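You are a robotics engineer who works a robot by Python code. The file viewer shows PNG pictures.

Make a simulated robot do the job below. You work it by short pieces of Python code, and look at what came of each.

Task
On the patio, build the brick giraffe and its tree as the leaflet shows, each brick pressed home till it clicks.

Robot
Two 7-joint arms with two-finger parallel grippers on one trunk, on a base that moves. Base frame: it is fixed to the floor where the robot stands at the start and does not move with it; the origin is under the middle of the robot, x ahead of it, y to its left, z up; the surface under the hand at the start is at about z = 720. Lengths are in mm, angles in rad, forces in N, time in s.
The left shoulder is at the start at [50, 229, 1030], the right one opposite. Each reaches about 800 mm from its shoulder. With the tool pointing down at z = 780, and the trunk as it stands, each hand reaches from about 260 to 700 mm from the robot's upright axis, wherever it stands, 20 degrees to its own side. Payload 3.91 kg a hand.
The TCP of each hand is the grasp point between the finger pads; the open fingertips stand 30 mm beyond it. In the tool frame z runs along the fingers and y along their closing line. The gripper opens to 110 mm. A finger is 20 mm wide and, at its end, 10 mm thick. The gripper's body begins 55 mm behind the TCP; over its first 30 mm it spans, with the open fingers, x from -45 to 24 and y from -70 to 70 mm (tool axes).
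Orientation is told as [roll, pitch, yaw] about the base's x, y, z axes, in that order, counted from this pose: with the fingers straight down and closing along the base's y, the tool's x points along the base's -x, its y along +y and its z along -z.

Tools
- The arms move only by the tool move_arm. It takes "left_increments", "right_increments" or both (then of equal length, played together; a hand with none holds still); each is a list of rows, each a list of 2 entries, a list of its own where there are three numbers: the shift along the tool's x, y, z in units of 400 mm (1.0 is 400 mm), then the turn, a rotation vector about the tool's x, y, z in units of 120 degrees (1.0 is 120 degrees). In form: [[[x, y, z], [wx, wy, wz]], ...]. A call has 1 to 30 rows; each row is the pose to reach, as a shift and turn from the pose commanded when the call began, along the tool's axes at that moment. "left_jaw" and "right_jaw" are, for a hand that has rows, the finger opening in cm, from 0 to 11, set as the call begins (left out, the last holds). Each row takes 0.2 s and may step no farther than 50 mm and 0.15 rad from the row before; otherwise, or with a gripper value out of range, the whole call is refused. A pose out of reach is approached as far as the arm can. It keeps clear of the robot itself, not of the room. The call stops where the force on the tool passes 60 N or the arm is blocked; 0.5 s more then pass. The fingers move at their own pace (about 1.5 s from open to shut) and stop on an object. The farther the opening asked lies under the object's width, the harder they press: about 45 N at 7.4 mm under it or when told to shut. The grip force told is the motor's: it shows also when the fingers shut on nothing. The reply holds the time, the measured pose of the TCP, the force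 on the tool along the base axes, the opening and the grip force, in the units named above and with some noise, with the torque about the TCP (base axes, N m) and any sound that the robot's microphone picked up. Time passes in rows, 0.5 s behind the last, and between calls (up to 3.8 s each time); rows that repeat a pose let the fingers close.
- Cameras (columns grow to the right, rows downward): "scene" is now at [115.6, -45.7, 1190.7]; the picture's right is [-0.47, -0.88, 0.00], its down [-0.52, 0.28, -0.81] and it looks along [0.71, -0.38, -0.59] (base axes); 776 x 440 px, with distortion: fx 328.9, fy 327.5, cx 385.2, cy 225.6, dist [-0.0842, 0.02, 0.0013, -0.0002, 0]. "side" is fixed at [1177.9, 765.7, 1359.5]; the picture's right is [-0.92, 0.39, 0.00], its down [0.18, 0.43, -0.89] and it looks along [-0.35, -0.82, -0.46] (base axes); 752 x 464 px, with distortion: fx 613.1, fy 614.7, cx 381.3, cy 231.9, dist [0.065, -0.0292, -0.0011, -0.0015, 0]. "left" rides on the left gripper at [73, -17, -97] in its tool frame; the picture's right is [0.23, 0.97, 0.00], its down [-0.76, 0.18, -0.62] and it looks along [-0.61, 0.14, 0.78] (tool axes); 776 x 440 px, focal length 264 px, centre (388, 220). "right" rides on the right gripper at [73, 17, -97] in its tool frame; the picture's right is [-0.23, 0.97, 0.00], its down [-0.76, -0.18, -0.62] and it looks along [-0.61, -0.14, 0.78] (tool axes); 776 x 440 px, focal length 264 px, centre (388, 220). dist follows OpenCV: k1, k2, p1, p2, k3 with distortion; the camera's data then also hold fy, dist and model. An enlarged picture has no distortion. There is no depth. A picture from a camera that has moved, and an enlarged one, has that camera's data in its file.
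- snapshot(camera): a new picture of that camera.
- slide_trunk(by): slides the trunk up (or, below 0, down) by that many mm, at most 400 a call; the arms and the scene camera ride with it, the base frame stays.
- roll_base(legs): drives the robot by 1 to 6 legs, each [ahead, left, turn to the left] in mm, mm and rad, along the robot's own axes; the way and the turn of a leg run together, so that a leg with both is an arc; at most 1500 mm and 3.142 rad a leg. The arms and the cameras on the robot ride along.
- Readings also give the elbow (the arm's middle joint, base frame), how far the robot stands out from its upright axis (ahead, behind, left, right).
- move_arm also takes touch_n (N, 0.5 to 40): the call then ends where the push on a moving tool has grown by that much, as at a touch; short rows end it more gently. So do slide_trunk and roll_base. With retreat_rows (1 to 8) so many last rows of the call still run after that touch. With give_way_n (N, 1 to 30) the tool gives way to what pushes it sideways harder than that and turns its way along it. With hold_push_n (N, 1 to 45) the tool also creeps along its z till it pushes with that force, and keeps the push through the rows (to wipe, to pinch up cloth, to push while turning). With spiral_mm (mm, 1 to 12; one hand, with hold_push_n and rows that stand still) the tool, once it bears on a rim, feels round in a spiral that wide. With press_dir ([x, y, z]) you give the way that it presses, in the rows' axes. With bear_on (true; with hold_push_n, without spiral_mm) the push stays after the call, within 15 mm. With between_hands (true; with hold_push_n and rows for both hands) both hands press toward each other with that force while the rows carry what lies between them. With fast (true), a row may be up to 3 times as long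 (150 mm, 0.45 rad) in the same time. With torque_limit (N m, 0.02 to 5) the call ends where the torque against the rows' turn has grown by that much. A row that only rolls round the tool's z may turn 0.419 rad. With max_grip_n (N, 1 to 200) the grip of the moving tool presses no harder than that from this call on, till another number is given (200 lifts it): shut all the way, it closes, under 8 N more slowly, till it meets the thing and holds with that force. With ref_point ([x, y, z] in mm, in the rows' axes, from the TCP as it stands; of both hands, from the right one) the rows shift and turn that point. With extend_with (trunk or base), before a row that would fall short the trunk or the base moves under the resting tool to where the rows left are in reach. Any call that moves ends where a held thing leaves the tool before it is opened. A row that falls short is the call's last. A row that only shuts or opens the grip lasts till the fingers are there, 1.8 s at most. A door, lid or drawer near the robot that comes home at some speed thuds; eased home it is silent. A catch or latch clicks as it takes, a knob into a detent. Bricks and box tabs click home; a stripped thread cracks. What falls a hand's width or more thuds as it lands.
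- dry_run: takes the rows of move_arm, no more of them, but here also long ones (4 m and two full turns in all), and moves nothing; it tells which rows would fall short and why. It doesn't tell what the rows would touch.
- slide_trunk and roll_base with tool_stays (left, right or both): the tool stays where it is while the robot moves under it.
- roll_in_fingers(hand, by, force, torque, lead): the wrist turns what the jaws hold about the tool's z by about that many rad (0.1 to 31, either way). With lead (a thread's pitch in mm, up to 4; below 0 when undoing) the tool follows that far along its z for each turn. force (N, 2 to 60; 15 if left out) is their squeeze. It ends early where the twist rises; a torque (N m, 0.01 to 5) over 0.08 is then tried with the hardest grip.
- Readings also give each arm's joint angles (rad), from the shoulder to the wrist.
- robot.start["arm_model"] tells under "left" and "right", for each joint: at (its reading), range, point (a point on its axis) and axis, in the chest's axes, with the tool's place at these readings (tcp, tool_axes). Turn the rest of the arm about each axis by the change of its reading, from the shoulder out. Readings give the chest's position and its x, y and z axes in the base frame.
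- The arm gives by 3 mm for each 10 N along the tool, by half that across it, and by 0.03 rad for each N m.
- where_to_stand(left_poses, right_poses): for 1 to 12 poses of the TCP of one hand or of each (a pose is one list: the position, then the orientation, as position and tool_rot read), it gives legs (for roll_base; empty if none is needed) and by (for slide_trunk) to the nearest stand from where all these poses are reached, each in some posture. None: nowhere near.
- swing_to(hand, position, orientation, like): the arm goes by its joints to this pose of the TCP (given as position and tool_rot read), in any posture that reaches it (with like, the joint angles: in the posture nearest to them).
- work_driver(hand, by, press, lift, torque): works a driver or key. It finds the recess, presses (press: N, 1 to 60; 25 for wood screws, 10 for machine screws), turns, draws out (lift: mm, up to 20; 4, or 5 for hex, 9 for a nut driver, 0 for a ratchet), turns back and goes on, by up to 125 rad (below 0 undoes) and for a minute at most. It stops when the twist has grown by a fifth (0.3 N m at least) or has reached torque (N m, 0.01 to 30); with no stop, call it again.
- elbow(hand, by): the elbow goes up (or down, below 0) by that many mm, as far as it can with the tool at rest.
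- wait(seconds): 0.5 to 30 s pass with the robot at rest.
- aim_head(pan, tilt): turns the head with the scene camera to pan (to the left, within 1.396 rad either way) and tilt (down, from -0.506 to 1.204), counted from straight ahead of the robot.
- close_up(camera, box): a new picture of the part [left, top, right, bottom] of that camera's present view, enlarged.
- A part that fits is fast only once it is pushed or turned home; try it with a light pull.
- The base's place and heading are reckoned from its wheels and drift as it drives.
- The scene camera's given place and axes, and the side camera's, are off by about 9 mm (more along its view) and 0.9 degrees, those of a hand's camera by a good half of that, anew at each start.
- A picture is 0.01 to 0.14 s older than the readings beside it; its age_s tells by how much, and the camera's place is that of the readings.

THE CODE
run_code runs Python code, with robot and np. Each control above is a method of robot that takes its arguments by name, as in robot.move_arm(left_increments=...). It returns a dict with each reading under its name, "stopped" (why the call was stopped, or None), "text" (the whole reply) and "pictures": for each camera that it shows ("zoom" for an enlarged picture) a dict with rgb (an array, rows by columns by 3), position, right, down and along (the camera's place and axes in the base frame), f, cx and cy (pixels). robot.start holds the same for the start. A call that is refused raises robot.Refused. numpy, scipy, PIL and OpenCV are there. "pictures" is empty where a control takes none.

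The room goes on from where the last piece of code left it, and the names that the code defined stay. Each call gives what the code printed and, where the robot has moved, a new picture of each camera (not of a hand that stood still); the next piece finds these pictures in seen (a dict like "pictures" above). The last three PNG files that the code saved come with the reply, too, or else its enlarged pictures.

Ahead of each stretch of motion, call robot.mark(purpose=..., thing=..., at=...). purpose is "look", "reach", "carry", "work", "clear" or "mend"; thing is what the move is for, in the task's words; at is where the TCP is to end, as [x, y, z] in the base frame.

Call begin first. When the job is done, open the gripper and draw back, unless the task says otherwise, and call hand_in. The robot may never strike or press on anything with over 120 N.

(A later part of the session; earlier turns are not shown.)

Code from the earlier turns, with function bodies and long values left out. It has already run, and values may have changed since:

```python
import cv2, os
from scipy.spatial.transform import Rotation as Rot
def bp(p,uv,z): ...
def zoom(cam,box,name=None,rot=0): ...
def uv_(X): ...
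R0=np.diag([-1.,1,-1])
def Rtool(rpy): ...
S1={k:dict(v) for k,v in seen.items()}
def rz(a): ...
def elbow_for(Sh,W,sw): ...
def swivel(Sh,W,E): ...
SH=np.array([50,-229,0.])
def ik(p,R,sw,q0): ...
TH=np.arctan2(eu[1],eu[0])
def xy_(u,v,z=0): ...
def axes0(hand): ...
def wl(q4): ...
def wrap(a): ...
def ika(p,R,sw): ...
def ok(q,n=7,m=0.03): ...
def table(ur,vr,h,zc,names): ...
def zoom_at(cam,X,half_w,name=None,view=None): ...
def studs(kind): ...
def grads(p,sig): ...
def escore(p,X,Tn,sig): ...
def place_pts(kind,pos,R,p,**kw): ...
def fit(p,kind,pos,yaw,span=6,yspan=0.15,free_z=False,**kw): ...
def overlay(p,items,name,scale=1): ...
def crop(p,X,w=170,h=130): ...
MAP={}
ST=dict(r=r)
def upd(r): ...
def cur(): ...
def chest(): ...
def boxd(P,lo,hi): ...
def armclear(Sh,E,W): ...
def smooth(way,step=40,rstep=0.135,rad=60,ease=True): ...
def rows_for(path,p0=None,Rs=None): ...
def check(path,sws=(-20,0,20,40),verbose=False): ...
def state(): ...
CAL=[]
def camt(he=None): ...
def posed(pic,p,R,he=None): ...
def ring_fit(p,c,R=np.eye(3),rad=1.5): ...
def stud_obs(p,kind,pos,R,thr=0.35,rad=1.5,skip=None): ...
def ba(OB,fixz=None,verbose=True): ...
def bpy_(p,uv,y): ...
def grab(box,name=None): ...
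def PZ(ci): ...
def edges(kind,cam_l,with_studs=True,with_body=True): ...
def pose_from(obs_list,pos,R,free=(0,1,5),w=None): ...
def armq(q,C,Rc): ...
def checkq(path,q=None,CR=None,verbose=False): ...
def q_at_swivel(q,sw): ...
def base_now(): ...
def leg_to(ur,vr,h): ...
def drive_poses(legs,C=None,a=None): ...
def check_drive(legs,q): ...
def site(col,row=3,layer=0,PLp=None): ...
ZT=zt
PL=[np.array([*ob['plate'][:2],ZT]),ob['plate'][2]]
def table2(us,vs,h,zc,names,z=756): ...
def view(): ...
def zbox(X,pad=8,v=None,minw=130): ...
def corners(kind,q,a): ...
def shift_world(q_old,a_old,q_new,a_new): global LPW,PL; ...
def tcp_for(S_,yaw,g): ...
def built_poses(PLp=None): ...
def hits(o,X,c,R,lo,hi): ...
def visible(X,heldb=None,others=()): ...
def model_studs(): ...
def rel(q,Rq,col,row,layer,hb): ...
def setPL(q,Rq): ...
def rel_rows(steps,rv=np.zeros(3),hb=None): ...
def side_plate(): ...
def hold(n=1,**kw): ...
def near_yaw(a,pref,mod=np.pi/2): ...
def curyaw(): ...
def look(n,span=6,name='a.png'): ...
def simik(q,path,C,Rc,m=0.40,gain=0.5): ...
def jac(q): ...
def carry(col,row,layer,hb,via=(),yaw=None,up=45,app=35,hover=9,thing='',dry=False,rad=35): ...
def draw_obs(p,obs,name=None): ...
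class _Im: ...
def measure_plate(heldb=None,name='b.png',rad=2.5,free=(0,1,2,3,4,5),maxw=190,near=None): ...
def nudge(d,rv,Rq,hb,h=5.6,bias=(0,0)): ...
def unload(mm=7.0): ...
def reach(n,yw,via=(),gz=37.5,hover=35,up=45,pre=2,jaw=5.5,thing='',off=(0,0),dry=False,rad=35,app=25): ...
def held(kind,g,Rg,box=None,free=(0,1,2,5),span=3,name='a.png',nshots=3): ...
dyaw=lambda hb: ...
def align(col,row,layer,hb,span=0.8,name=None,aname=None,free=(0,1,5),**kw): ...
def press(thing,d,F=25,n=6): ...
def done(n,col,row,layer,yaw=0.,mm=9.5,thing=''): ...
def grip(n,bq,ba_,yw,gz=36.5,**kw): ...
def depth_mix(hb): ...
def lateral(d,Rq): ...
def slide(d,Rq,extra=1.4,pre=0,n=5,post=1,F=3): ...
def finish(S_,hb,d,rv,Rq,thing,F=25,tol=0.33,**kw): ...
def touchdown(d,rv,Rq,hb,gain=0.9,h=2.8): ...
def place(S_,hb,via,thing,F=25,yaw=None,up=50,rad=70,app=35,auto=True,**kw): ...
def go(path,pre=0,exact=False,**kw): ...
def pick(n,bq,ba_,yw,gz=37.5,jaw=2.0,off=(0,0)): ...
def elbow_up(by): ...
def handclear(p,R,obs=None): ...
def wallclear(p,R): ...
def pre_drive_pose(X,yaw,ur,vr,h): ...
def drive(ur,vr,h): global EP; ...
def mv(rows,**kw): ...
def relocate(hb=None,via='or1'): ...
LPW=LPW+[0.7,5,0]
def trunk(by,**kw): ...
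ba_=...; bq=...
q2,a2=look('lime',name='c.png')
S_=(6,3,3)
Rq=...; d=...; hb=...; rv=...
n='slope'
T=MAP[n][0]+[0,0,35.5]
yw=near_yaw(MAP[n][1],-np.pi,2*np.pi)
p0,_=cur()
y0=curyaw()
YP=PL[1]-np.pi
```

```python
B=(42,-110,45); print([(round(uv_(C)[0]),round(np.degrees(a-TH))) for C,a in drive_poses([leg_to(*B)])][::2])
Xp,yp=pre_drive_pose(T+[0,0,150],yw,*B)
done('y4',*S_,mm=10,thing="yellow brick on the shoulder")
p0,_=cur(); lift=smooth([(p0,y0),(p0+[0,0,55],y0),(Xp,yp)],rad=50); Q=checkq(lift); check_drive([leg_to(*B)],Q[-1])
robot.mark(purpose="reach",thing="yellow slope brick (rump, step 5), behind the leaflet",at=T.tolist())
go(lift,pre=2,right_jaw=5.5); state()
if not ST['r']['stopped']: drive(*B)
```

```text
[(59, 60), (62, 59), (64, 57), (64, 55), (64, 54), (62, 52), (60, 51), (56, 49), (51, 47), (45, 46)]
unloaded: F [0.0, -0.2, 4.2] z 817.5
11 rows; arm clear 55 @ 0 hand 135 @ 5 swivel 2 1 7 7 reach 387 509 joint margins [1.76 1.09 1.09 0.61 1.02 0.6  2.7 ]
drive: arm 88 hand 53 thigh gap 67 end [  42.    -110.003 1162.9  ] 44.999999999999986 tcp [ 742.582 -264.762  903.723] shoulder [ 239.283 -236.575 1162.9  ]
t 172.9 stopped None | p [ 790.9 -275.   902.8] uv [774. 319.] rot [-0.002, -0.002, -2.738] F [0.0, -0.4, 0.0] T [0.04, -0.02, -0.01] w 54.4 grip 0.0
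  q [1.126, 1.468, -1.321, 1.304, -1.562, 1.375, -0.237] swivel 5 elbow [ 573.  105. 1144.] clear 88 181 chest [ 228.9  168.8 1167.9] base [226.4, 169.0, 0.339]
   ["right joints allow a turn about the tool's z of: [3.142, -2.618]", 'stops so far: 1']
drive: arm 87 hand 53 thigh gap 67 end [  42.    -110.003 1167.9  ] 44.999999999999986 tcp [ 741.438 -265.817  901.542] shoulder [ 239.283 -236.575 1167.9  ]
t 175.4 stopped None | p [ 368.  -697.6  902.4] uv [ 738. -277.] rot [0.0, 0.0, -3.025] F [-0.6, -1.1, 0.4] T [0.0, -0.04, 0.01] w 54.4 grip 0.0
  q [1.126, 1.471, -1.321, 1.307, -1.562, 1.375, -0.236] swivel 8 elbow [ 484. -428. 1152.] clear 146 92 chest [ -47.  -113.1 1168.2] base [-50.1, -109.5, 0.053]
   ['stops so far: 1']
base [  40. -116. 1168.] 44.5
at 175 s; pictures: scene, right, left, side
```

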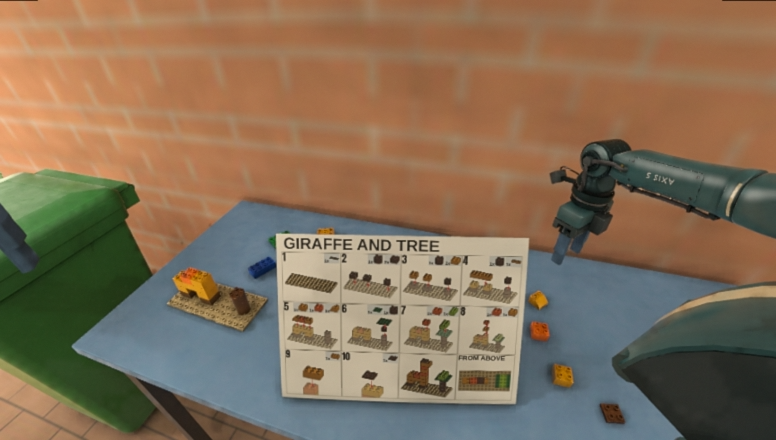

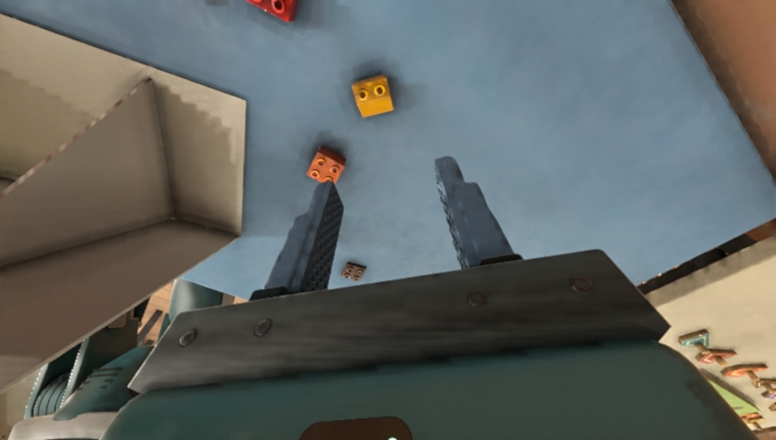

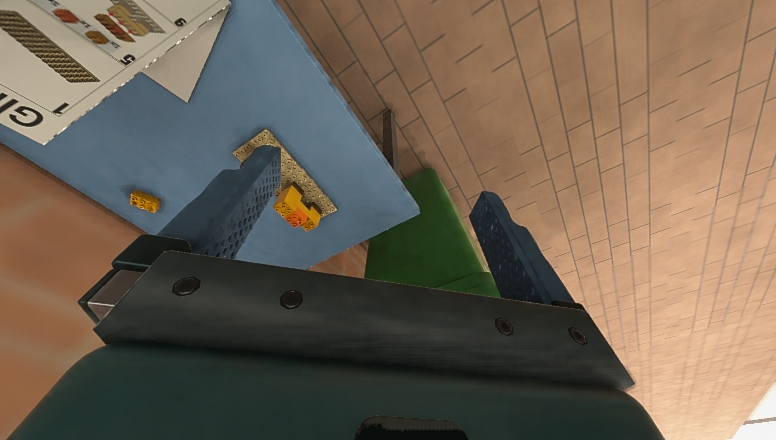

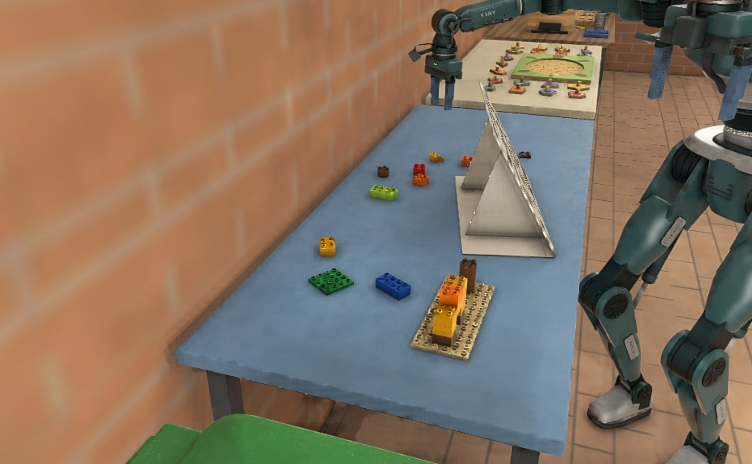

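```python
bq,ba_=look(n,span=12,name='c.png'); print(uv_(bq)); dq=(bq-MAP[n][0])*[1,1,0]
v=posed(seen['right'],*cur()); print('leaflet base corner',uv_(bp(v,[246,99],ZT+2)).round(0))
MAP[n]=(np.r_[bq[:2],ZT],ba_); yw=near_yaw(ba_,yw,2*np.pi)
reach(n,yw,up=0,pre=0,thing="yellow slope brick (rump, step 5)",gz=35.5,app=40)
bq,ba_=look(n)
pz=PZ(len(CAL)-1); print(fit(pz,'slope',bq,ba_,span=0,yspan=0,free_z=True))
```

```text
slope off map [0.1 4.1 0. ] -0.2 score 0.75 n 2 rms -1
[ 740.761 -261.314  718.437]
leaflet base corner [ 666. -159.  720.]
6 rows; arm clear 94 @ 5 hand 65 @ 5 swivel 9 9 20 20 reach 512 552 joint margins [1.86 1.12 1.13 0.98 1.3  0.67 2.69]
t 176.8 stopped None | p [ 381.7 -686.9  790.9] uv [ 741. -260.] rot [0.0, -0.002, -3.025] F [-0.8, 0.1, 0.3] T [-0.03, -0.01, 0.0] w 54.4 grip 0.0
  q [0.944, 1.29, -1.386, 1.112, -1.534, 1.122, -0.269] swivel 15 elbow [ 504. -391. 1107.] clear 97 71 chest [ -45.4 -112.9 1168.6] base [-49.7, -109.3, 0.054]
   ["right joints allow a turn about the tool's z of: [3.142, -2.618]", 'stops so far: 1']
slope off map [-1.2  0.6  0. ] 0.0 score 0.66 n 2 rms -1
(array([ 380.431, -686.781,  720.926]), np.float64(-3.0198162080106545), np.float64(0.7660994041778334))
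at 177 s; pictures: scene, right, side, c.png, a.png
```

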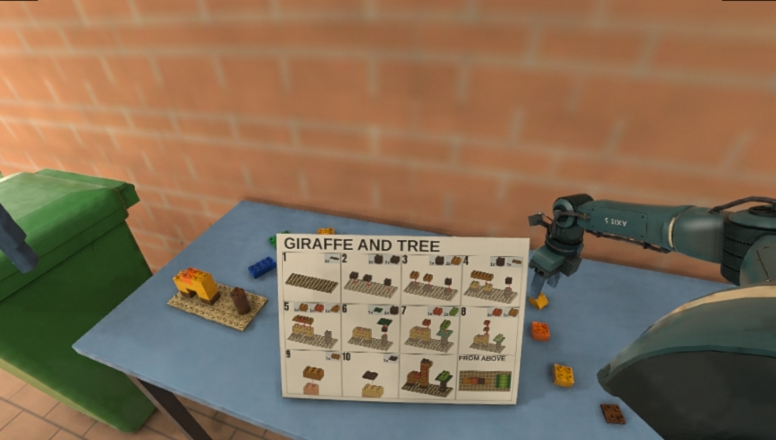

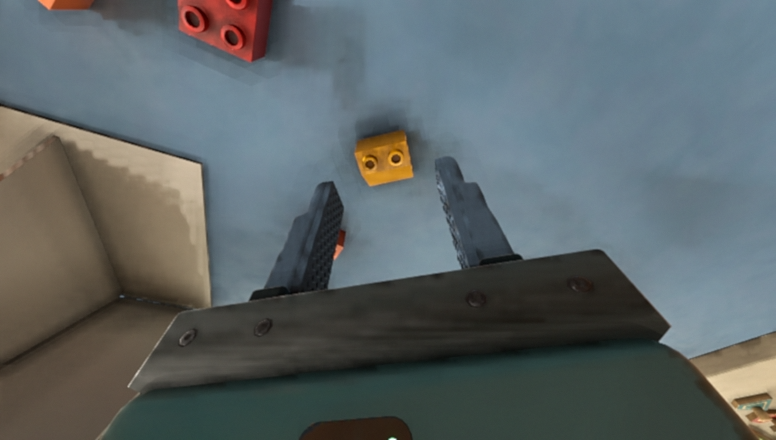

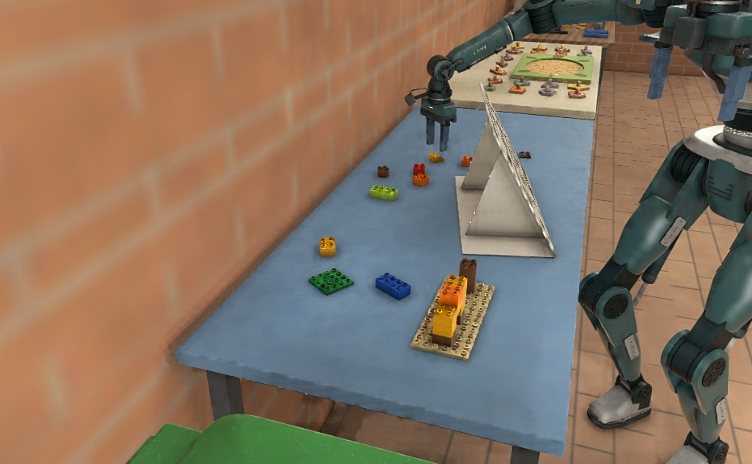

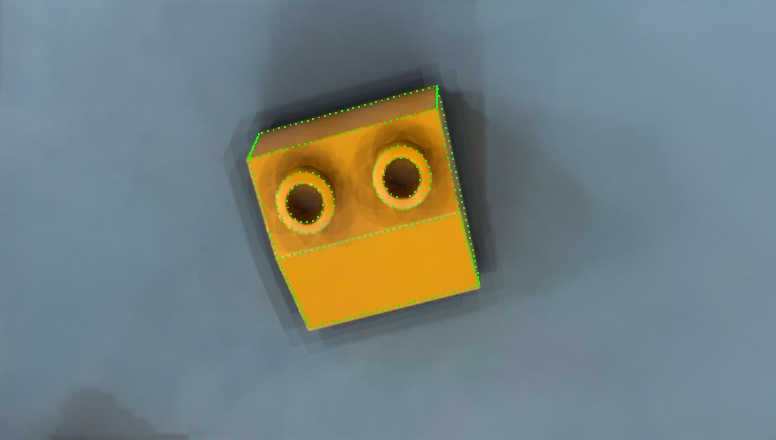

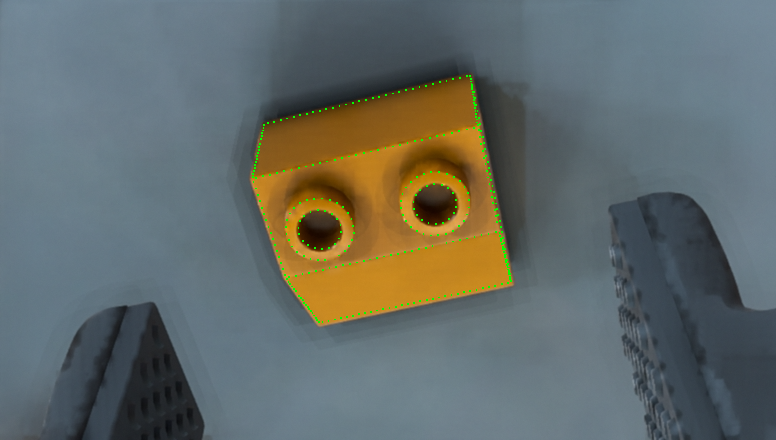

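```python
bq=bq+[-0.2,0,1.0]; yw=near_yaw(ba_,yw,2*np.pi)
g,Rg=pick(n,bq,ba_,yw,gz=35); print(g)
g,Rg,OLh=held('slope',g,Rg,span=2.5,free=(0,1,2),nshots=4); hb=('slope',g,Rg)
for pz,_ in OLh[:2]:
    q_,a_,s_=fit(pz,'slope',R0@g,0. if abs(Rot.from_matrix(R0@Rg).as_euler('xyz')[2])<1 else np.pi,span=0,yspan=0,free_z=True); print(R0.T@q_,np.degrees(a_),s_)
```

```text
t 178.7 stopped None | p [ 378.3 -685.7  753. ] uv [ 738. -262.] rot [0.001, -0.001, -3.015] F [0.5, 0.2, 0.0] T [0.02, 0.01, 0.02] w 30.7 grip 44.7
  q [0.88, 1.229, -1.396, 1.03, -1.511, 1.047, -0.311] swivel 18 elbow [ 503. -376. 1091.] clear 93 63 chest [ -45.3 -112.9 1168.6] base [-49.7, -109.3, 0.054]
   ["right joints allow a turn about the tool's z of: [3.316, -2.618]", 'stops so far: 1']
[ 0.     0.    34.282]
held [ 1.2   0.26 33.97] rpy [0. 0. 0.] n 2 rms 0.44
[ 1.211 -0.    33.923] -1.672879882879561 0.6133233006506675
[ 1.114  0.003 33.833] -1.7983855159637412 0.6051226523265253
at 179 s; pictures: scene, right, side, a.png
```

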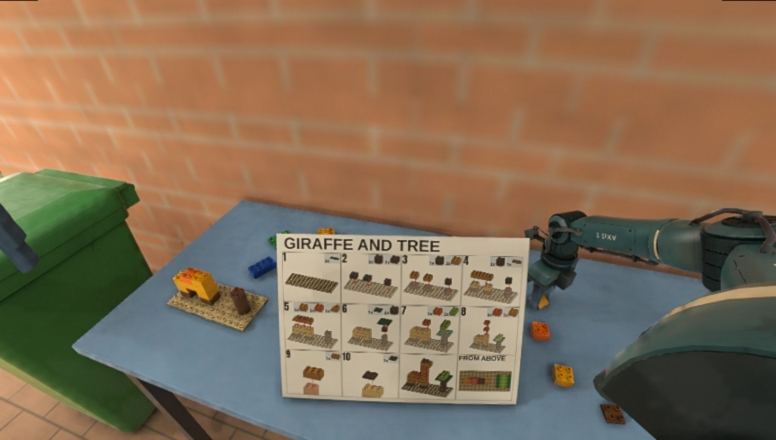

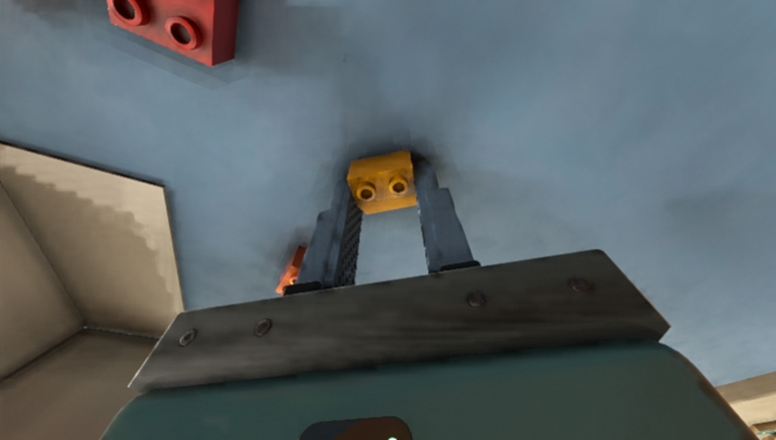

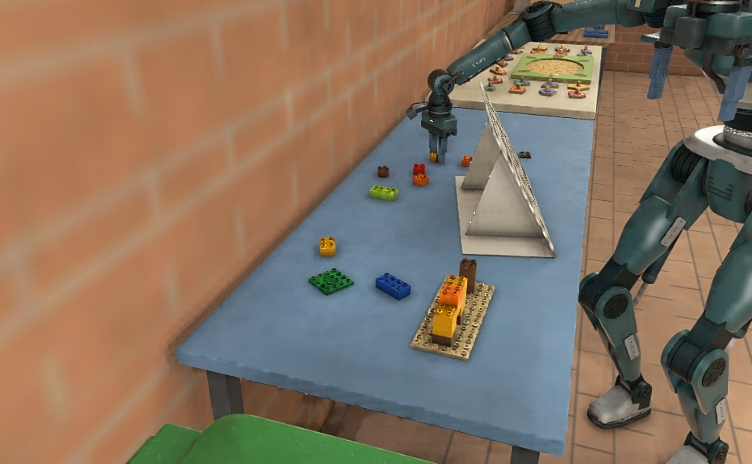

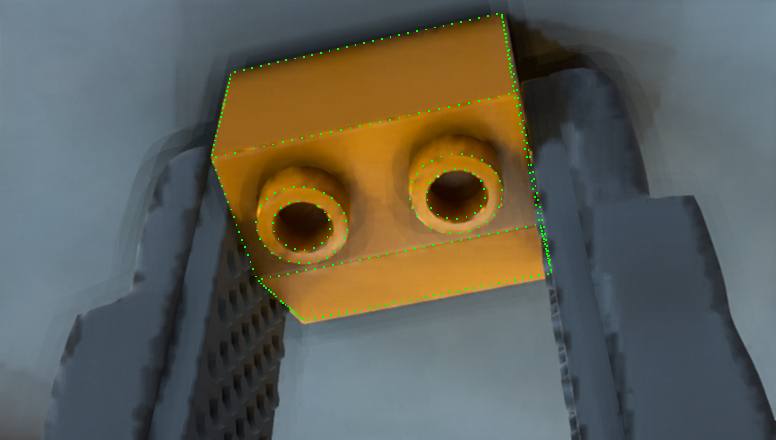

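```python
def curyaw(): return near_yaw(ST['r']['right_tool_rot'][2],-2.6-ST['r']['right_joint angles'][6],2*np.pi)
held('slope',g,Rg,span=0.8,free=(0,1,2,5),name=None)
p0,_=cur(); y0=curyaw(); print(y0); A_=(56,275,60)
lift=smooth([(p0,y0),(p0+[0,0,45],y0),(xy_(745,-262,905),y0+1.3)],rad=50); Q=checkq(lift)
legs=[leg_to(*A_)]; CR=check_drive(legs,Q[-1]); print([(round(uv_(C)[0]),round(np.degrees(a-TH))) for C,a in drive_poses(legs)][::2])
_,_,_,t,R=armq(Q[-1],*CR); Sx=site(2-6/16,3,3)+[0,0,34]; YP=PL[1]-np.pi
QQ=checkq(smooth([(t,y0+1.3+legs[0][2]),(xy_(600,540,900),YP+np.pi-0.3),(Sx+[0,0,50],YP+np.pi),(Sx,YP+np.pi)],rad=50),Q[-1],CR,True)
robot.mark(purpose="carry",thing="yellow slope brick to the rump",at=Sx.tolist())
go(lift); state()
if not ST['r']['stopped']: drive(*A_)
```

```text
held [ 1.05  0.21 34.19] rpy [ 0.    0.   -0.32] n 2 rms 0.17
-3.015
12 rows; arm clear 95 @ 0 hand 65 @ 0 swivel 18 5 18 5 reach 513 542 joint margins [1.85 1.14 1.18 1.06 1.28 0.61 1.47]
drive: arm 87 hand 64 thigh gap 69 end [  56.     275.003 1168.6  ] 59.999999999999986 tcp [773.809 320.166 905.   ] shoulder [ 279.32   203.804 1168.6  ]
[(44, 45), (50, 47), (55, 48), (58, 50), (61, 52), (62, 53), (63, 55), (62, 56), (60, 58), (58, 59)]
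20 rows; arm clear 44 @ 19 hand 159 @ 8 swivel 5 -5 5 0 reach 452 510 joint margins [1.73 1.14 1.04 0.9  1.03 0.5  0.1 ]
 arm [89, 88, 86, 85, 83, 81, 79, 77, 76, 74, 72, 71, 70, 69, 68, 66, 61, 53, 46, 44] 
 hand [183, 178, 175, 174, 172, 167, 163, 160, 159, 160, 162, 166, 172, 179, 187, 193, 196, 201, 203, 205] 
 sw [5, 4, 4, 3, 2, 2, 1, 0, -1, -2, -2, -3, -4, -4, -5, -5, -4, -3, -1, 0]
t 181.5 stopped None | p [ 382.7 -690.7  904.3] uv [ 745. -262.] rot [0.001, 0.001, -1.719] F [0.3, 0.4, 0.1] T [0.0, 0.01, 0.01] w 30.7 grip 45.0
  q [1.084, 1.426, -1.241, 1.272, -1.59, 1.405, -1.536] swivel 5 elbow [ 491. -420. 1144.] clear 141 65 chest [ -45.3 -112.9 1168.6] base [-49.7, -109.3, 0.054]
   ["right joints allow a turn about the tool's z of: [4.538, -1.396]", 'stops so far: 1']
drive: arm 87 hand 65 thigh gap 69 end [  56.     275.003 1168.6  ] 59.999999999999986 tcp [775.165 319.069 904.713] shoulder [ 279.32   203.804 1168.6  ]
t 184.4 stopped None | p [ 785.7 -276.2  903.6] uv [771. 315.] rot [0.001, 0.001, -1.452] F [0.3, 0.1, 0.0] T [-0.03, 0.0, -0.01] w 30.7 grip 45.0
  q [1.084, 1.424, -1.243, 1.272, -1.59, 1.403, -1.534] swivel 4 elbow [ 569.   97. 1141.] clear 84 182 chest [ 220.7  169.  1169.2] base [219.3, 170.8, 0.312]
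   ['stops so far: 1']
base [  53.  273. 1169.] 59.7
at 184 s; pictures: scene, right, left, side, 576_zoom.png, 577_zoom.png, 578_zoom.png
```

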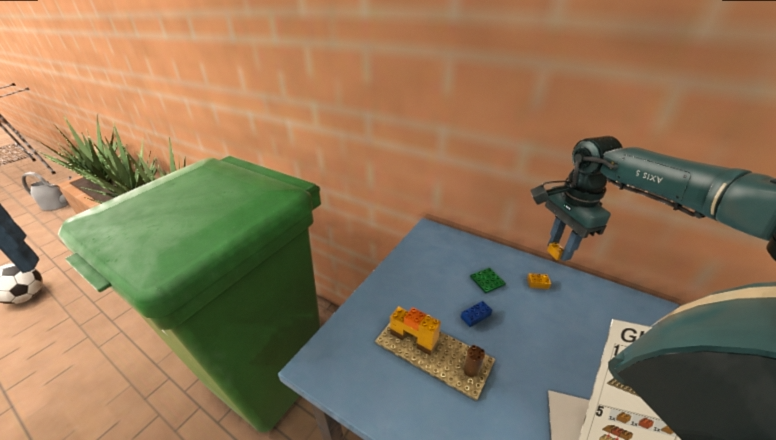

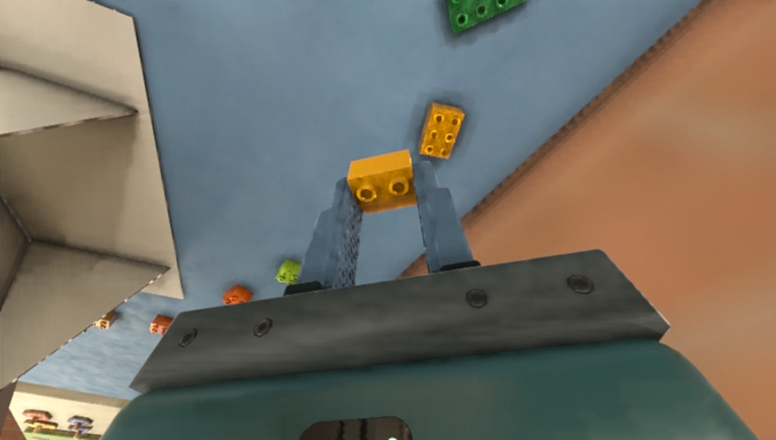

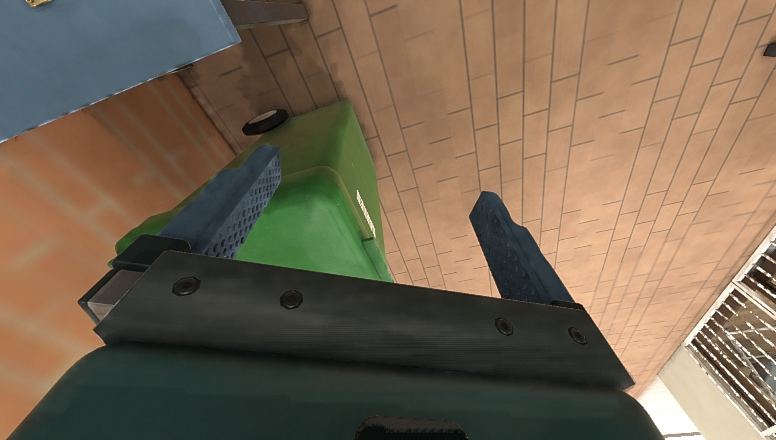

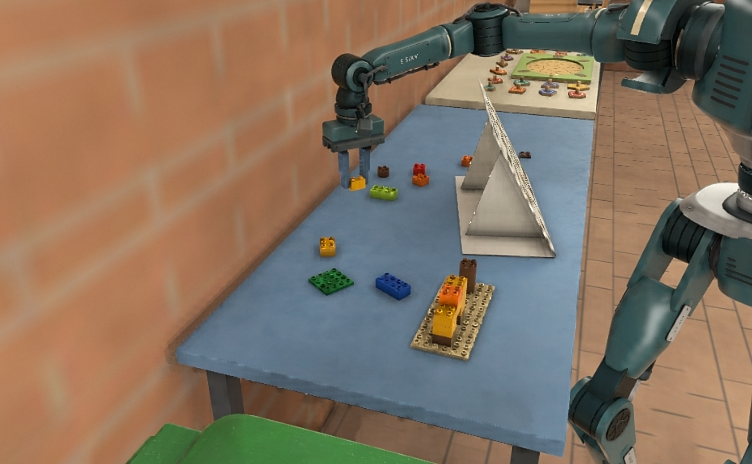

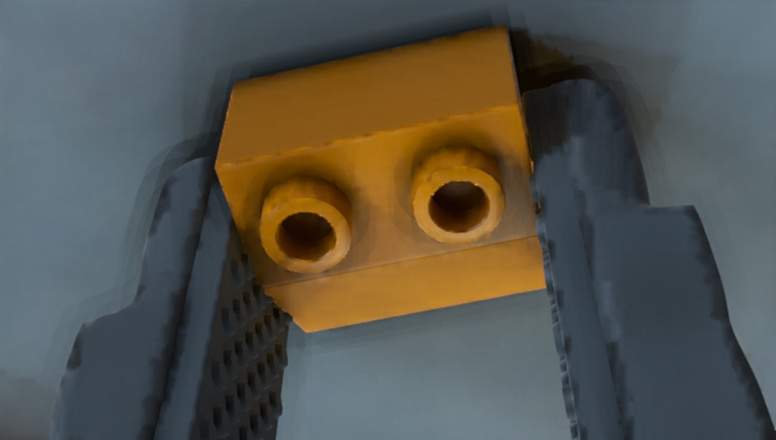

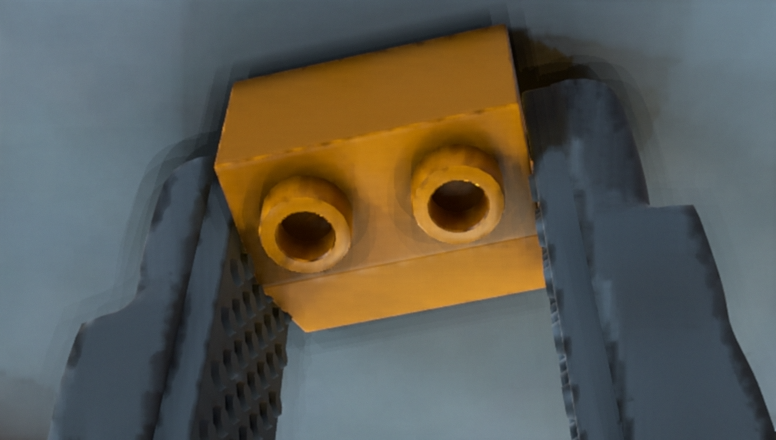

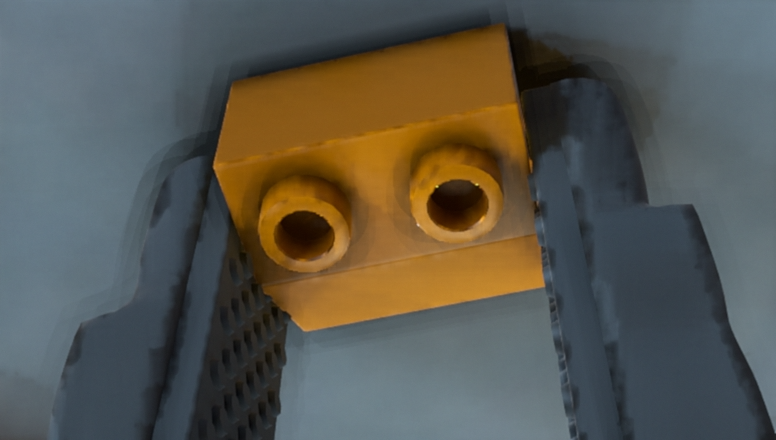

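```python
os.system('rm -f *_zoom.png')
def drift_by(m_,span=12):
    global LPW
    q2,a2=look(m_,span=span,name='c.png'); dq=(q2-MAP[m_][0])*[1,1,0]
    shift_world(MAP[m_][0],MAP[m_][1],q2,MAP[m_][1]); PL[0][2]=ZT; return dq
robot.mark(purpose="carry",thing="yellow slope brick to the rump",at=Sx.tolist())
elbow_up(50)
drift_by('y23')
S_=(2,3,3); YP=PL[1]-np.pi
hb=('slope',np.array([1.1,0.23,34.1]),Rg)
carry(2-7/16,3,3,hb,via=[(xy_(600,540,900),YP+np.pi-0.3)],up=0,yaw=YP+np.pi,thing="yellow slope brick on the rump, slope to the tail",rad=50,app=45)
g2,_,_=held('slope',hb[1],hb[2],span=0.8,free=(0,1,2)); hb=('slope',(g2+hb[1])/2,Rg)
hb,d,rv,Rq=align(*S_,hb,name='b.png',free=(0,1),rad=4)
```

```text
t 186.3 stopped None | p [ 786.2 -276.   904.1] uv [771. 316.] rot [0.002, 0.001, -1.452] F [0.1, 0.7, -0.1] T [0.03, 0.02, -0.02] w 30.7 grip 44.9
  q [2.047, 1.375, -2.426, 1.271, -1.36, 1.229, -1.552] swivel 21 elbow [ 574.  108. 1192.] clear 135 182 chest [ 220.   170.3 1169.7] base [219.5, 171.1, 0.312]
   ['stops so far: 1']
y23 off map [-2.7  2.8  1.3] 0.2 score 0.78 n 6 rms 0.19
22 rows; arm clear 114 @ 21 hand 158 @ 8 swivel 19 17 23 23 reach 455 512 joint margins [1.02 1.16 0.28 0.92 1.3  0.75 0.13]
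t 190.9 stopped None | p [766.4  70.7 827.8] uv [526. 562.] rot [0.005, -0.006, 0.811] F [0.0, -0.7, 0.6] T [-0.04, 0.03, 0.01] w 30.7 grip 45.3
  q [1.583, 0.777, -2.08, 1.555, -1.55, 1.063, -2.866] swivel 22 elbow [ 569.  301. 1160.] clear 116 205 chest [ 221.6  170.2 1168.5] base [219.5, 171.1, 0.312]
   ["right joints allow a turn about the tool's z of: [5.934, 0.0]", 'stops so far: 1']
held [ 1.01  0.4  34.13] rpy [0. 0. 0.] n 2 rms 0.31
held [ 1.02  0.37 34.11] rpy [0. 0. 0.] n 2 rms 0.39
plate moved [-1.46 -1.4   0.63] yaw 0.21 tilt [-0.02  0.12] n 27 rms 0.35 {8: (5, [0.02, -0.04]), 9: (2, [-0.04, 0.08])}
to site (plate axes) [-10.15   0.87 -10.81] turn left (deg, plate axes) [-0.31  0.47  0.27]
at 191 s; pictures: scene, right, side, c.png, a.png, b.png
```

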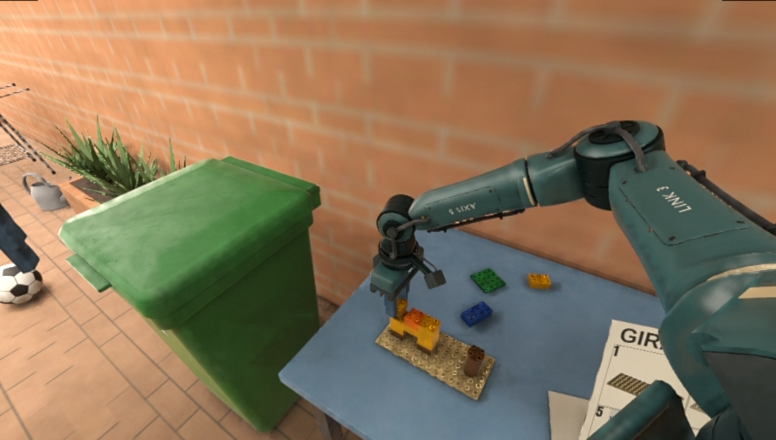

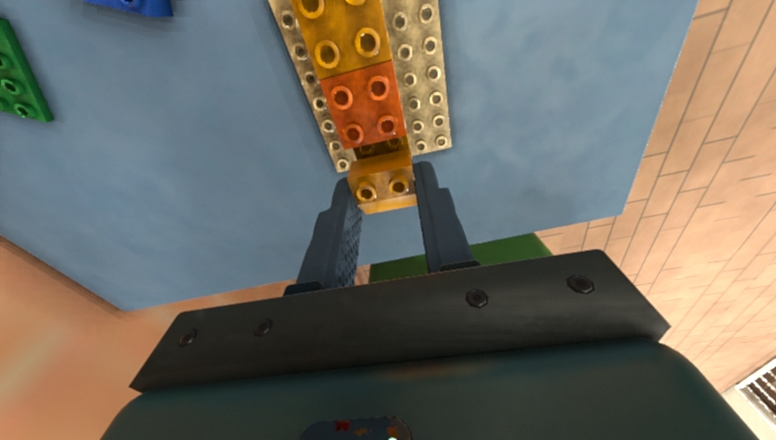

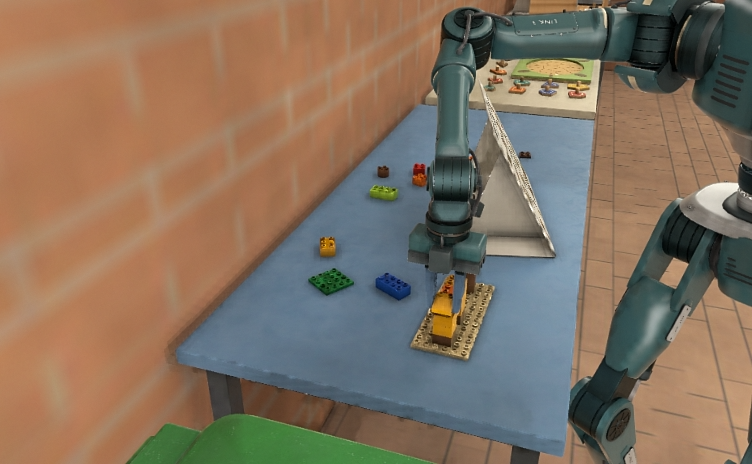

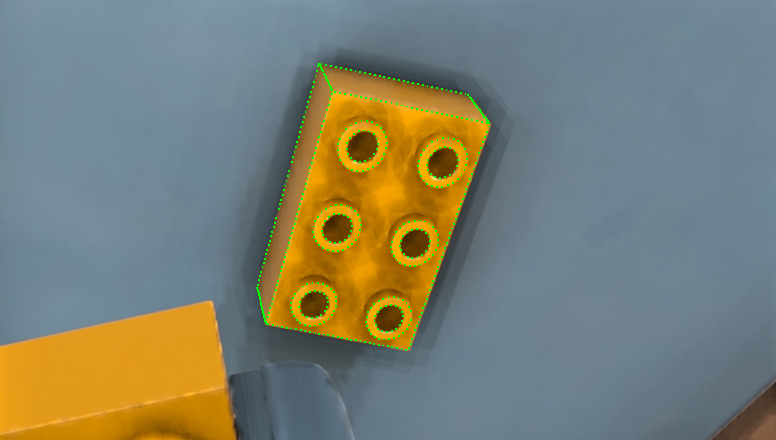

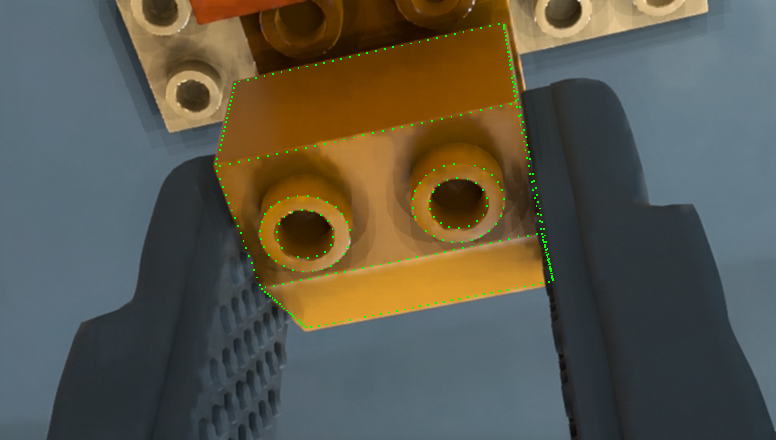

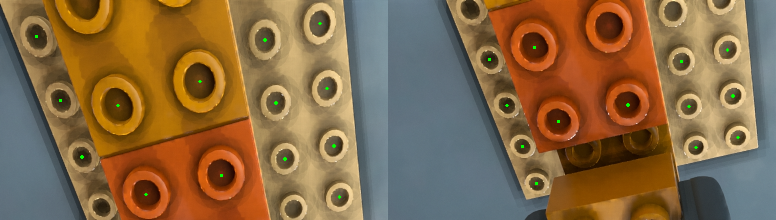

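```python
touchdown(d+Rq@np.array([0.5,0,0]),rv,Rq,hb); hb,d,rv,Rq=align(*S_,hb,free=(0,1))
if lateral(d,Rq)<2.6: ck,hb,d,rv,Rq=finish(S_,hb,d,rv,Rq,"press the slope brick home",free=(0,1))
zoom_at('side',site(4,3,3)+[0,-13,0],63,'c.png',S1['side'])
```

```text
t 192.1 stopped None | p [759.5  64.  820.6] uv [525. 552.] rot [0.003, -0.002, 0.808] F [-2.0, -0.9, 4.7] T [-0.12, 0.03, 0.0] w 30.7 grip 44.9
  q [1.595, 0.787, -2.119, 1.576, -1.55, 1.037, -2.855] swivel 24 elbow [ 572.  298. 1162.] clear 117 198 chest [ 219.4  170.1 1166.4] base [219.4, 171.1, 0.312]
   ["right joints allow a turn about the tool's z of: [5.934, 0.0]", 'stops so far: 1']
held [ 1.01  0.37 34.11] rpy [0. 0. 0.] n 2 rms 0.34
plate moved [-1.43 -0.72  0.17] yaw -0.1 tilt [-0.09  0.33] n 21 rms 0.39 {9: (4, [0.02, 0.03]), 8: (4, [-0.02, -0.02])}
to site (plate axes) [-1.69  0.99 -4.36] turn left (deg, plate axes) [-0.26  0.45  0.35]
t 193.5 stopped None | p [756.7  64.3 820.6] uv [523. 550.] rot [0.003, -0.005, 0.81] F [0.2, 0.1, 2.7] T [-0.02, -0.05, 0.01] w 30.7 grip 45.0
  q [1.597, 0.792, -2.121, 1.592, -1.562, 1.033, -2.845] swivel 23 elbow [ 570.  295. 1161.] clear 115 196 chest [ 219.7  170.1 1166.3] base [219.5, 171.1, 0.312]
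   ["right joints allow a turn about the tool's z of: [5.76, 0.0]", 'stops so far: 1']
held [ 1.02  0.38 34.11] rpy [0. 0. 0.] n 2 rms 0.19
plate moved [-1.1   1.22  0.81] yaw -0.16 tilt [-0.03  0.22] n 22 rms 0.4 {9: (5, [0.0, 0.05]), 8: (4, [0.01, -0.06])}
to site (plate axes) [-0.09  0.08 -3.55] turn left (deg, plate axes) [-0.2   0.51  0.08]
t 194.9 stopped None | p [756.2  65.4 817.6] uv [522. 551.] rot [0.003, -0.005, 0.81] F [-3.7, -3.3, 25.4] T [-0.17, 0.17, 0.01] w 30.7 grip 44.7
  q [1.583, 0.785, -2.117, 1.574, -1.562, 1.028, -2.85] swivel 23 elbow [ 571.  296. 1159.] clear 114 197 chest [ 217.9  169.9 1166.5] base [219.4, 171.0, 0.312]
   ["right joints allow a turn about the tool's z of: [5.76, 0.0]", 'heard: click', 'stops so far: 1']
held [ 1.02  0.38 34.11] rpy [0. 0. 0.] n 2 rms 0.16
plate moved [-0.63  1.1   1.28] yaw 0.01 tilt [0.08 0.28] n 21 rms 0.38 {9: (4, [-0.0, 0.03]), 8: (4, [0.01, -0.06])}
to site (plate axes) [-0.12  0.07 -0.16] turn left (deg, plate axes) [-0.1   0.57  0.08]
CLICK
at 195 s; pictures: scene, right, side, a.png, c.png
```

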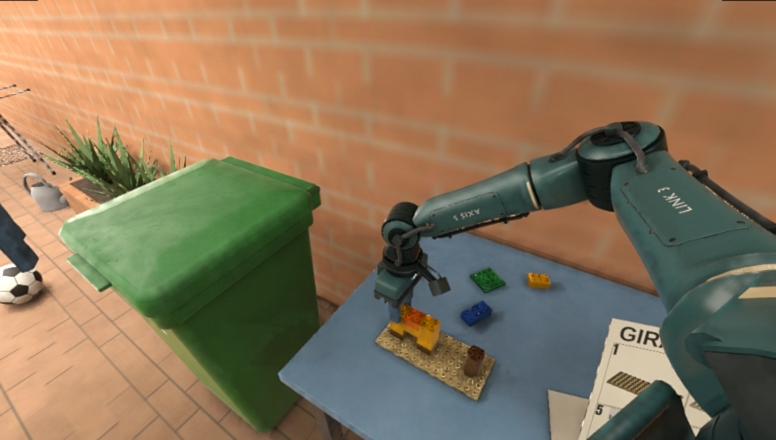

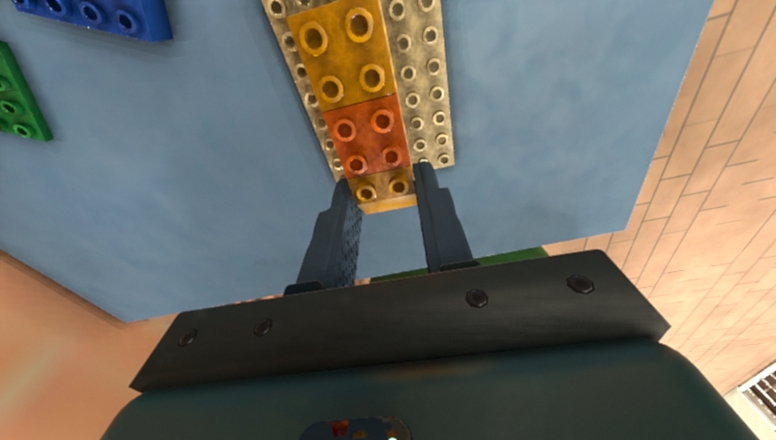

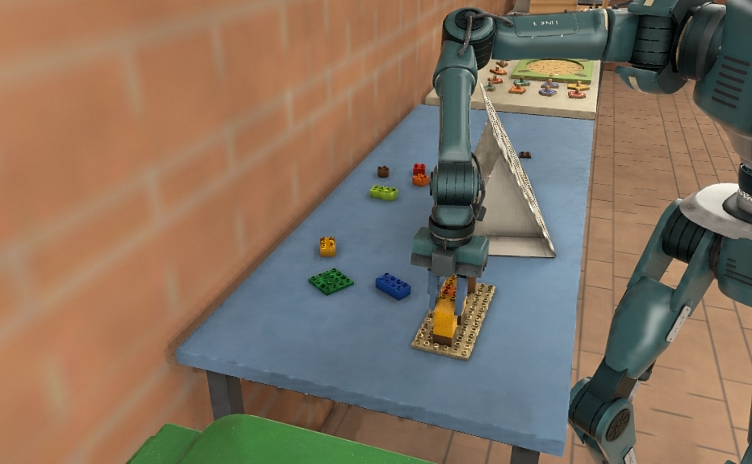

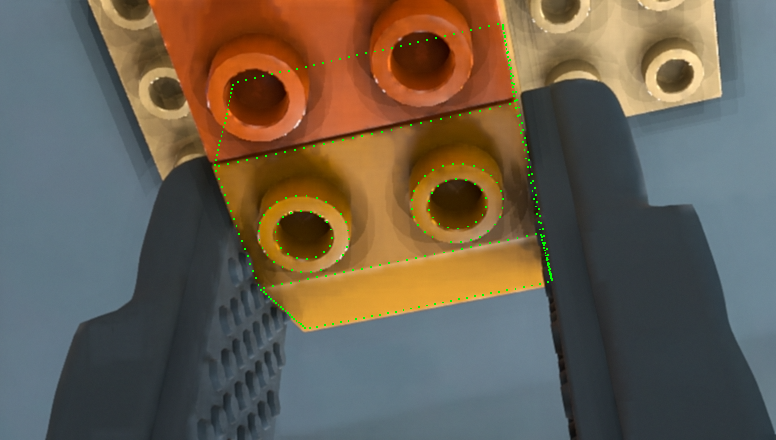

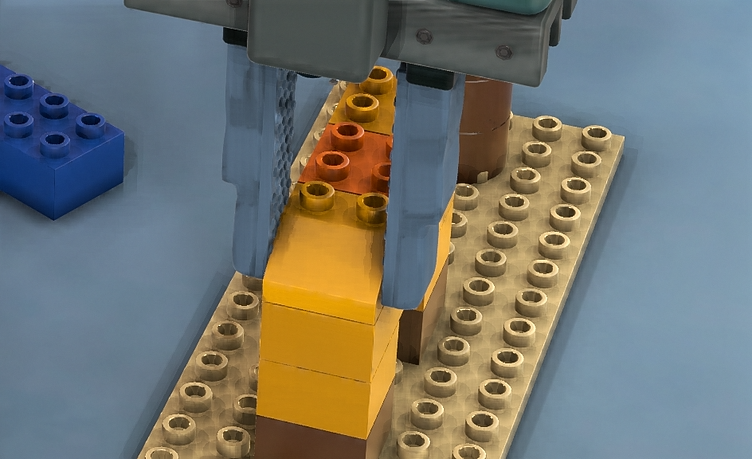

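```python
v=posed(seen['right'],*cur()); print('front edge',uv_(bp(v,[[714,2],[628,228]],ZT)).round(0),'back corner',uv_(bp(v,[126,322],ZT)).round(0))
vl=robot.snapshot(camera='left')['pictures']['left']; zl=zoom('left',[140,40,340,200],'a.png')
print({m_:uv_(MAP[m_][0])[:2].round(0).tolist() for m_ in MAP})
```

```text
front edge [[317. 523. 718.]
 [315. 702. 718.]] back corner [929. 704. 718.]
{'blue': [652.0, 430.0], 'green': [774.0, 442.0], 'y23': [828.0, 330.0], 'lime': [804.0, 31.0], 'rd4': [850.0, -108.0], 'or2': [739.0, -86.0], 'red': [762.0, -156.0], 'slope': [737.0, -261.0], 'or3': [648.0, -259.0], 'brpl': [502.0, -374.0], 'y5': [551.0, -288.0]}
at 195 s; pictures: a.png
```

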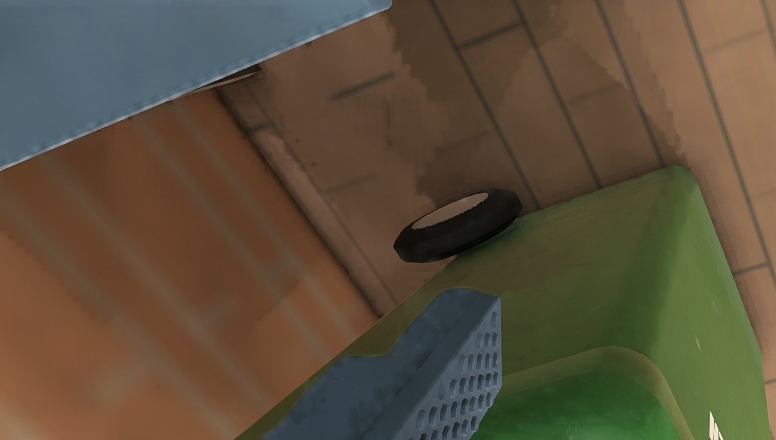

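```python
print('wall foot',uv_(bp(zl,[[217,95],[380,315]],0)).round(0),'table corner',uv_(bp(zl,[391,3],ZT)).round(0))
print('leaflet top right',uv_(LPW[39]).round(0),'left',uv_(LPW[0]).round(0))
n='rd4'; T=MAP[n][0]+[0,0,37.5]; yw=near_yaw(MAP[n][1],np.radians(-86))
for h in (65,72):
  for vc in (-110,-70,-30):
    for zc in (1168,1150):
        C=xy_(58,vc,zc); Rc=rz(TH+np.radians(h)); Sh=C+Rc@SH; W=T+[0,0,190]; dd=np.linalg.norm(W-Sh)
        if dd>608: print(h,vc,zc,'far',round(dd)); continue
        out=[]
        for s in (30,45,60,75):
            qs=[q for q in ika(Rc.T@(T-C),Rc.T@Rtool([0,0,yw]),np.radians(s)) if ok(q,7,0.15) and q[5]>0]
            out.append('%d:%s'%(s,'x' if not qs else '%d(%.1f %.1f %.1f %.2f|%.1f)'%(armclear(Sh,elbow_for(Sh,W,np.radians(s)),W),*qs[0][[0,1,2,3,6]])))
        print(h,vc,zc,uv_(Sh).round(0),round(dd),*out)
```

```text
wall foot [[ 974.  680.    0.]
 [ 965. 1054.    0.]] table corner [314. 703. 718.]
leaflet top right [ 614. -161.  988.] left [511. 253. 988.]
65 -110 1168 far 608
65 -110 1150 [ 287. -161. 1150.] 602 30:13(1.0 1.2 -1.6 0.49|-2.0) 45:22(1.1 1.2 -2.0 0.49|-2.1) 60:29(1.2 1.1 -2.3 0.49|-2.1) 75:x
65 -70 1168 [ 287. -121. 1168.] 606 30:15(0.8 1.2 -1.4 0.40|-2.1) 45:22(0.9 1.2 -1.8 0.40|-2.2) 60:28(1.0 1.2 -2.2 0.40|-2.2) 75:x
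65 -70 1150 [ 287. -121. 1150.] 599 30:15(0.8 1.3 -1.4 0.53|-2.1) 45:25(1.0 1.3 -1.9 0.53|-2.1) 60:34(1.2 1.2 -2.3 0.53|-2.2) 75:x
65 -30 1168 [ 287.  -81. 1168.] 606 30:15(0.7 1.2 -1.3 0.39|-2.2) 45:22(0.8 1.2 -1.7 0.39|-2.3) 60:28(0.9 1.2 -2.0 0.39|-2.3) 75:32(1.0 1.2 -2.4 0.39|-2.4)
65 -30 1150 [ 287.  -81. 1150.] 600 30:15(0.7 1.3 -1.3 0.52|-2.2) 45:25(0.9 1.3 -1.8 0.52|-2.2) 60:34(1.1 1.3 -2.2 0.52|-2.3) 75:x
72 -110 1168 [ 291. -133. 1168.] 602 30:20(0.5 1.3 -1.1 0.48|-2.1) 45:29(0.7 1.3 -1.6 0.48|-2.1) 60:36(0.9 1.3 -2.0 0.48|-2.2) 75:x
72 -110 1150 [ 291. -133. 1150.] 596 30:19(0.5 1.3 -1.1 0.59|-2.0) 45:30(0.8 1.4 -1.7 0.59|-2.1) 60:40(1.1 1.3 -2.2 0.59|-2.1) 75:x
72 -70 1168 [ 291.  -93. 1168.] 602 30:20(0.3 1.3 -0.9 0.49|-2.1) 45:30(0.5 1.3 -1.4 0.49|-2.2) 60:38(0.8 1.3 -1.9 0.49|-2.2) 75:43(1.0 1.3 -2.3 0.49|-2.3)
72 -70 1150 [ 291.  -93. 1150.] 595 30:19(0.2 1.4 -0.8 0.59|-2.1) 45:31(0.5 1.4 -1.4 0.59|-2.1) 60:41(1.0 1.4 -2.1 0.59|-2.2) 75:x
72 -30 1168 [ 291.  -53. 1168.] 604 30:19(0.1 1.3 -0.7 0.44|-2.2) 45:28(0.3 1.3 -1.1 0.44|-2.3) 60:35(0.5 1.4 -1.6 0.44|-2.3) 75:39(0.8 1.3 -2.1 0.44|-2.4)
72 -30 1150 [ 291.  -53. 1150.] 597 30:18(-0.1 1.4 -0.5 0.56|-2.2) 45:29(0.1 1.4 -1.0 0.56|-2.2) 60:39(0.6 1.4 -1.7 0.56|-2.3) 75:46(1.1 1.4 -2.4 0.56|-2.4)
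at 195 s; pictures: none, as the robot has not moved
```

```python
Cs=(58,-70,72); p0,_=cur(); y0=curyaw(); print(y0)
Xp,yp=pre_drive_pose(T+[0,0,120],yw,*Cs); print(uv_(Xp),np.degrees(yp))
lift=smooth([(p0,y0),(p0+[0,0,55],y0),(xy_(730,380,885),y0-1.3),(Xp,yp)],rad=70); Q=checkq(lift,verbose=True); print(Q[-1])
legs=[leg_to(*Cs)]; CR=check_drive(legs,Q[-1]); print([(round(uv_(C)[0]),round(np.degrees(a-TH))) for C,a in drive_poses(legs)][::3])
Q=checkq(smooth([(T+[0,0,120],yw),(T,yw)],step=20),Q[-1],CR,True); print(Q[-1],wallclear(T,Rtool([0,0,yw]))+25)
```

```text
0.81
[816.155  66.497 875.937] -98.23688029023664
22 rows; arm clear 95 @ 19 hand 134 @ 7 swivel 23 13 23 18 reach 442 568 joint margins [1.14 0.85 0.38 0.85 1.32 0.72 0.15]
 arm [122, 132, 133, 133, 132, 131, 130, 129, 127, 125, 123, 120, 115, 110, 105, 101, 99, 97, 96, 95, 95, 95] 
 hand [194, 185, 170, 158, 148, 140, 136, 134, 135, 139, 144, 145, 143, 143, 148, 155, 163, 169, 168, 167, 168, 169] 
 sw [23, 21, 20, 20, 20, 20, 19, 19, 19, 19, 19, 18, 18, 16, 15, 14, 14, 13, 14, 15, 17, 18]
[ 1.819  1.699 -2.182  0.887 -1.36   1.272 -1.945]
drive: arm 92 hand 158 thigh gap 82 end [  58.     -70.002 1166.5  ] 71.99999999999997 tcp [ 849.697 -108.104  874.669] shoulder [ 291.243  -93.214 1166.5  ]
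[(49, 60), (46, 62), (45, 64), (45, 66), (47, 68), (51, 70), (56, 71)]
8 rows; arm clear 42 @ 7 hand 143 @ 6 swivel 22 22 69 69 reach 570 601 joint margins [1.18 0.88 0.27 0.46 1.56 0.77 0.72]
 arm [93, 90, 86, 80, 71, 59, 48, 42] 
 hand [161, 161, 159, 153, 147, 144, 143, 143] 
 sw [22, 30, 40, 48, 56, 63, 67, 69]
[ 0.931  1.324 -2.168  0.498 -0.424  0.962 -2.282] 30.247526643292076
at 195 s; pictures: none, as the robot has not moved
```

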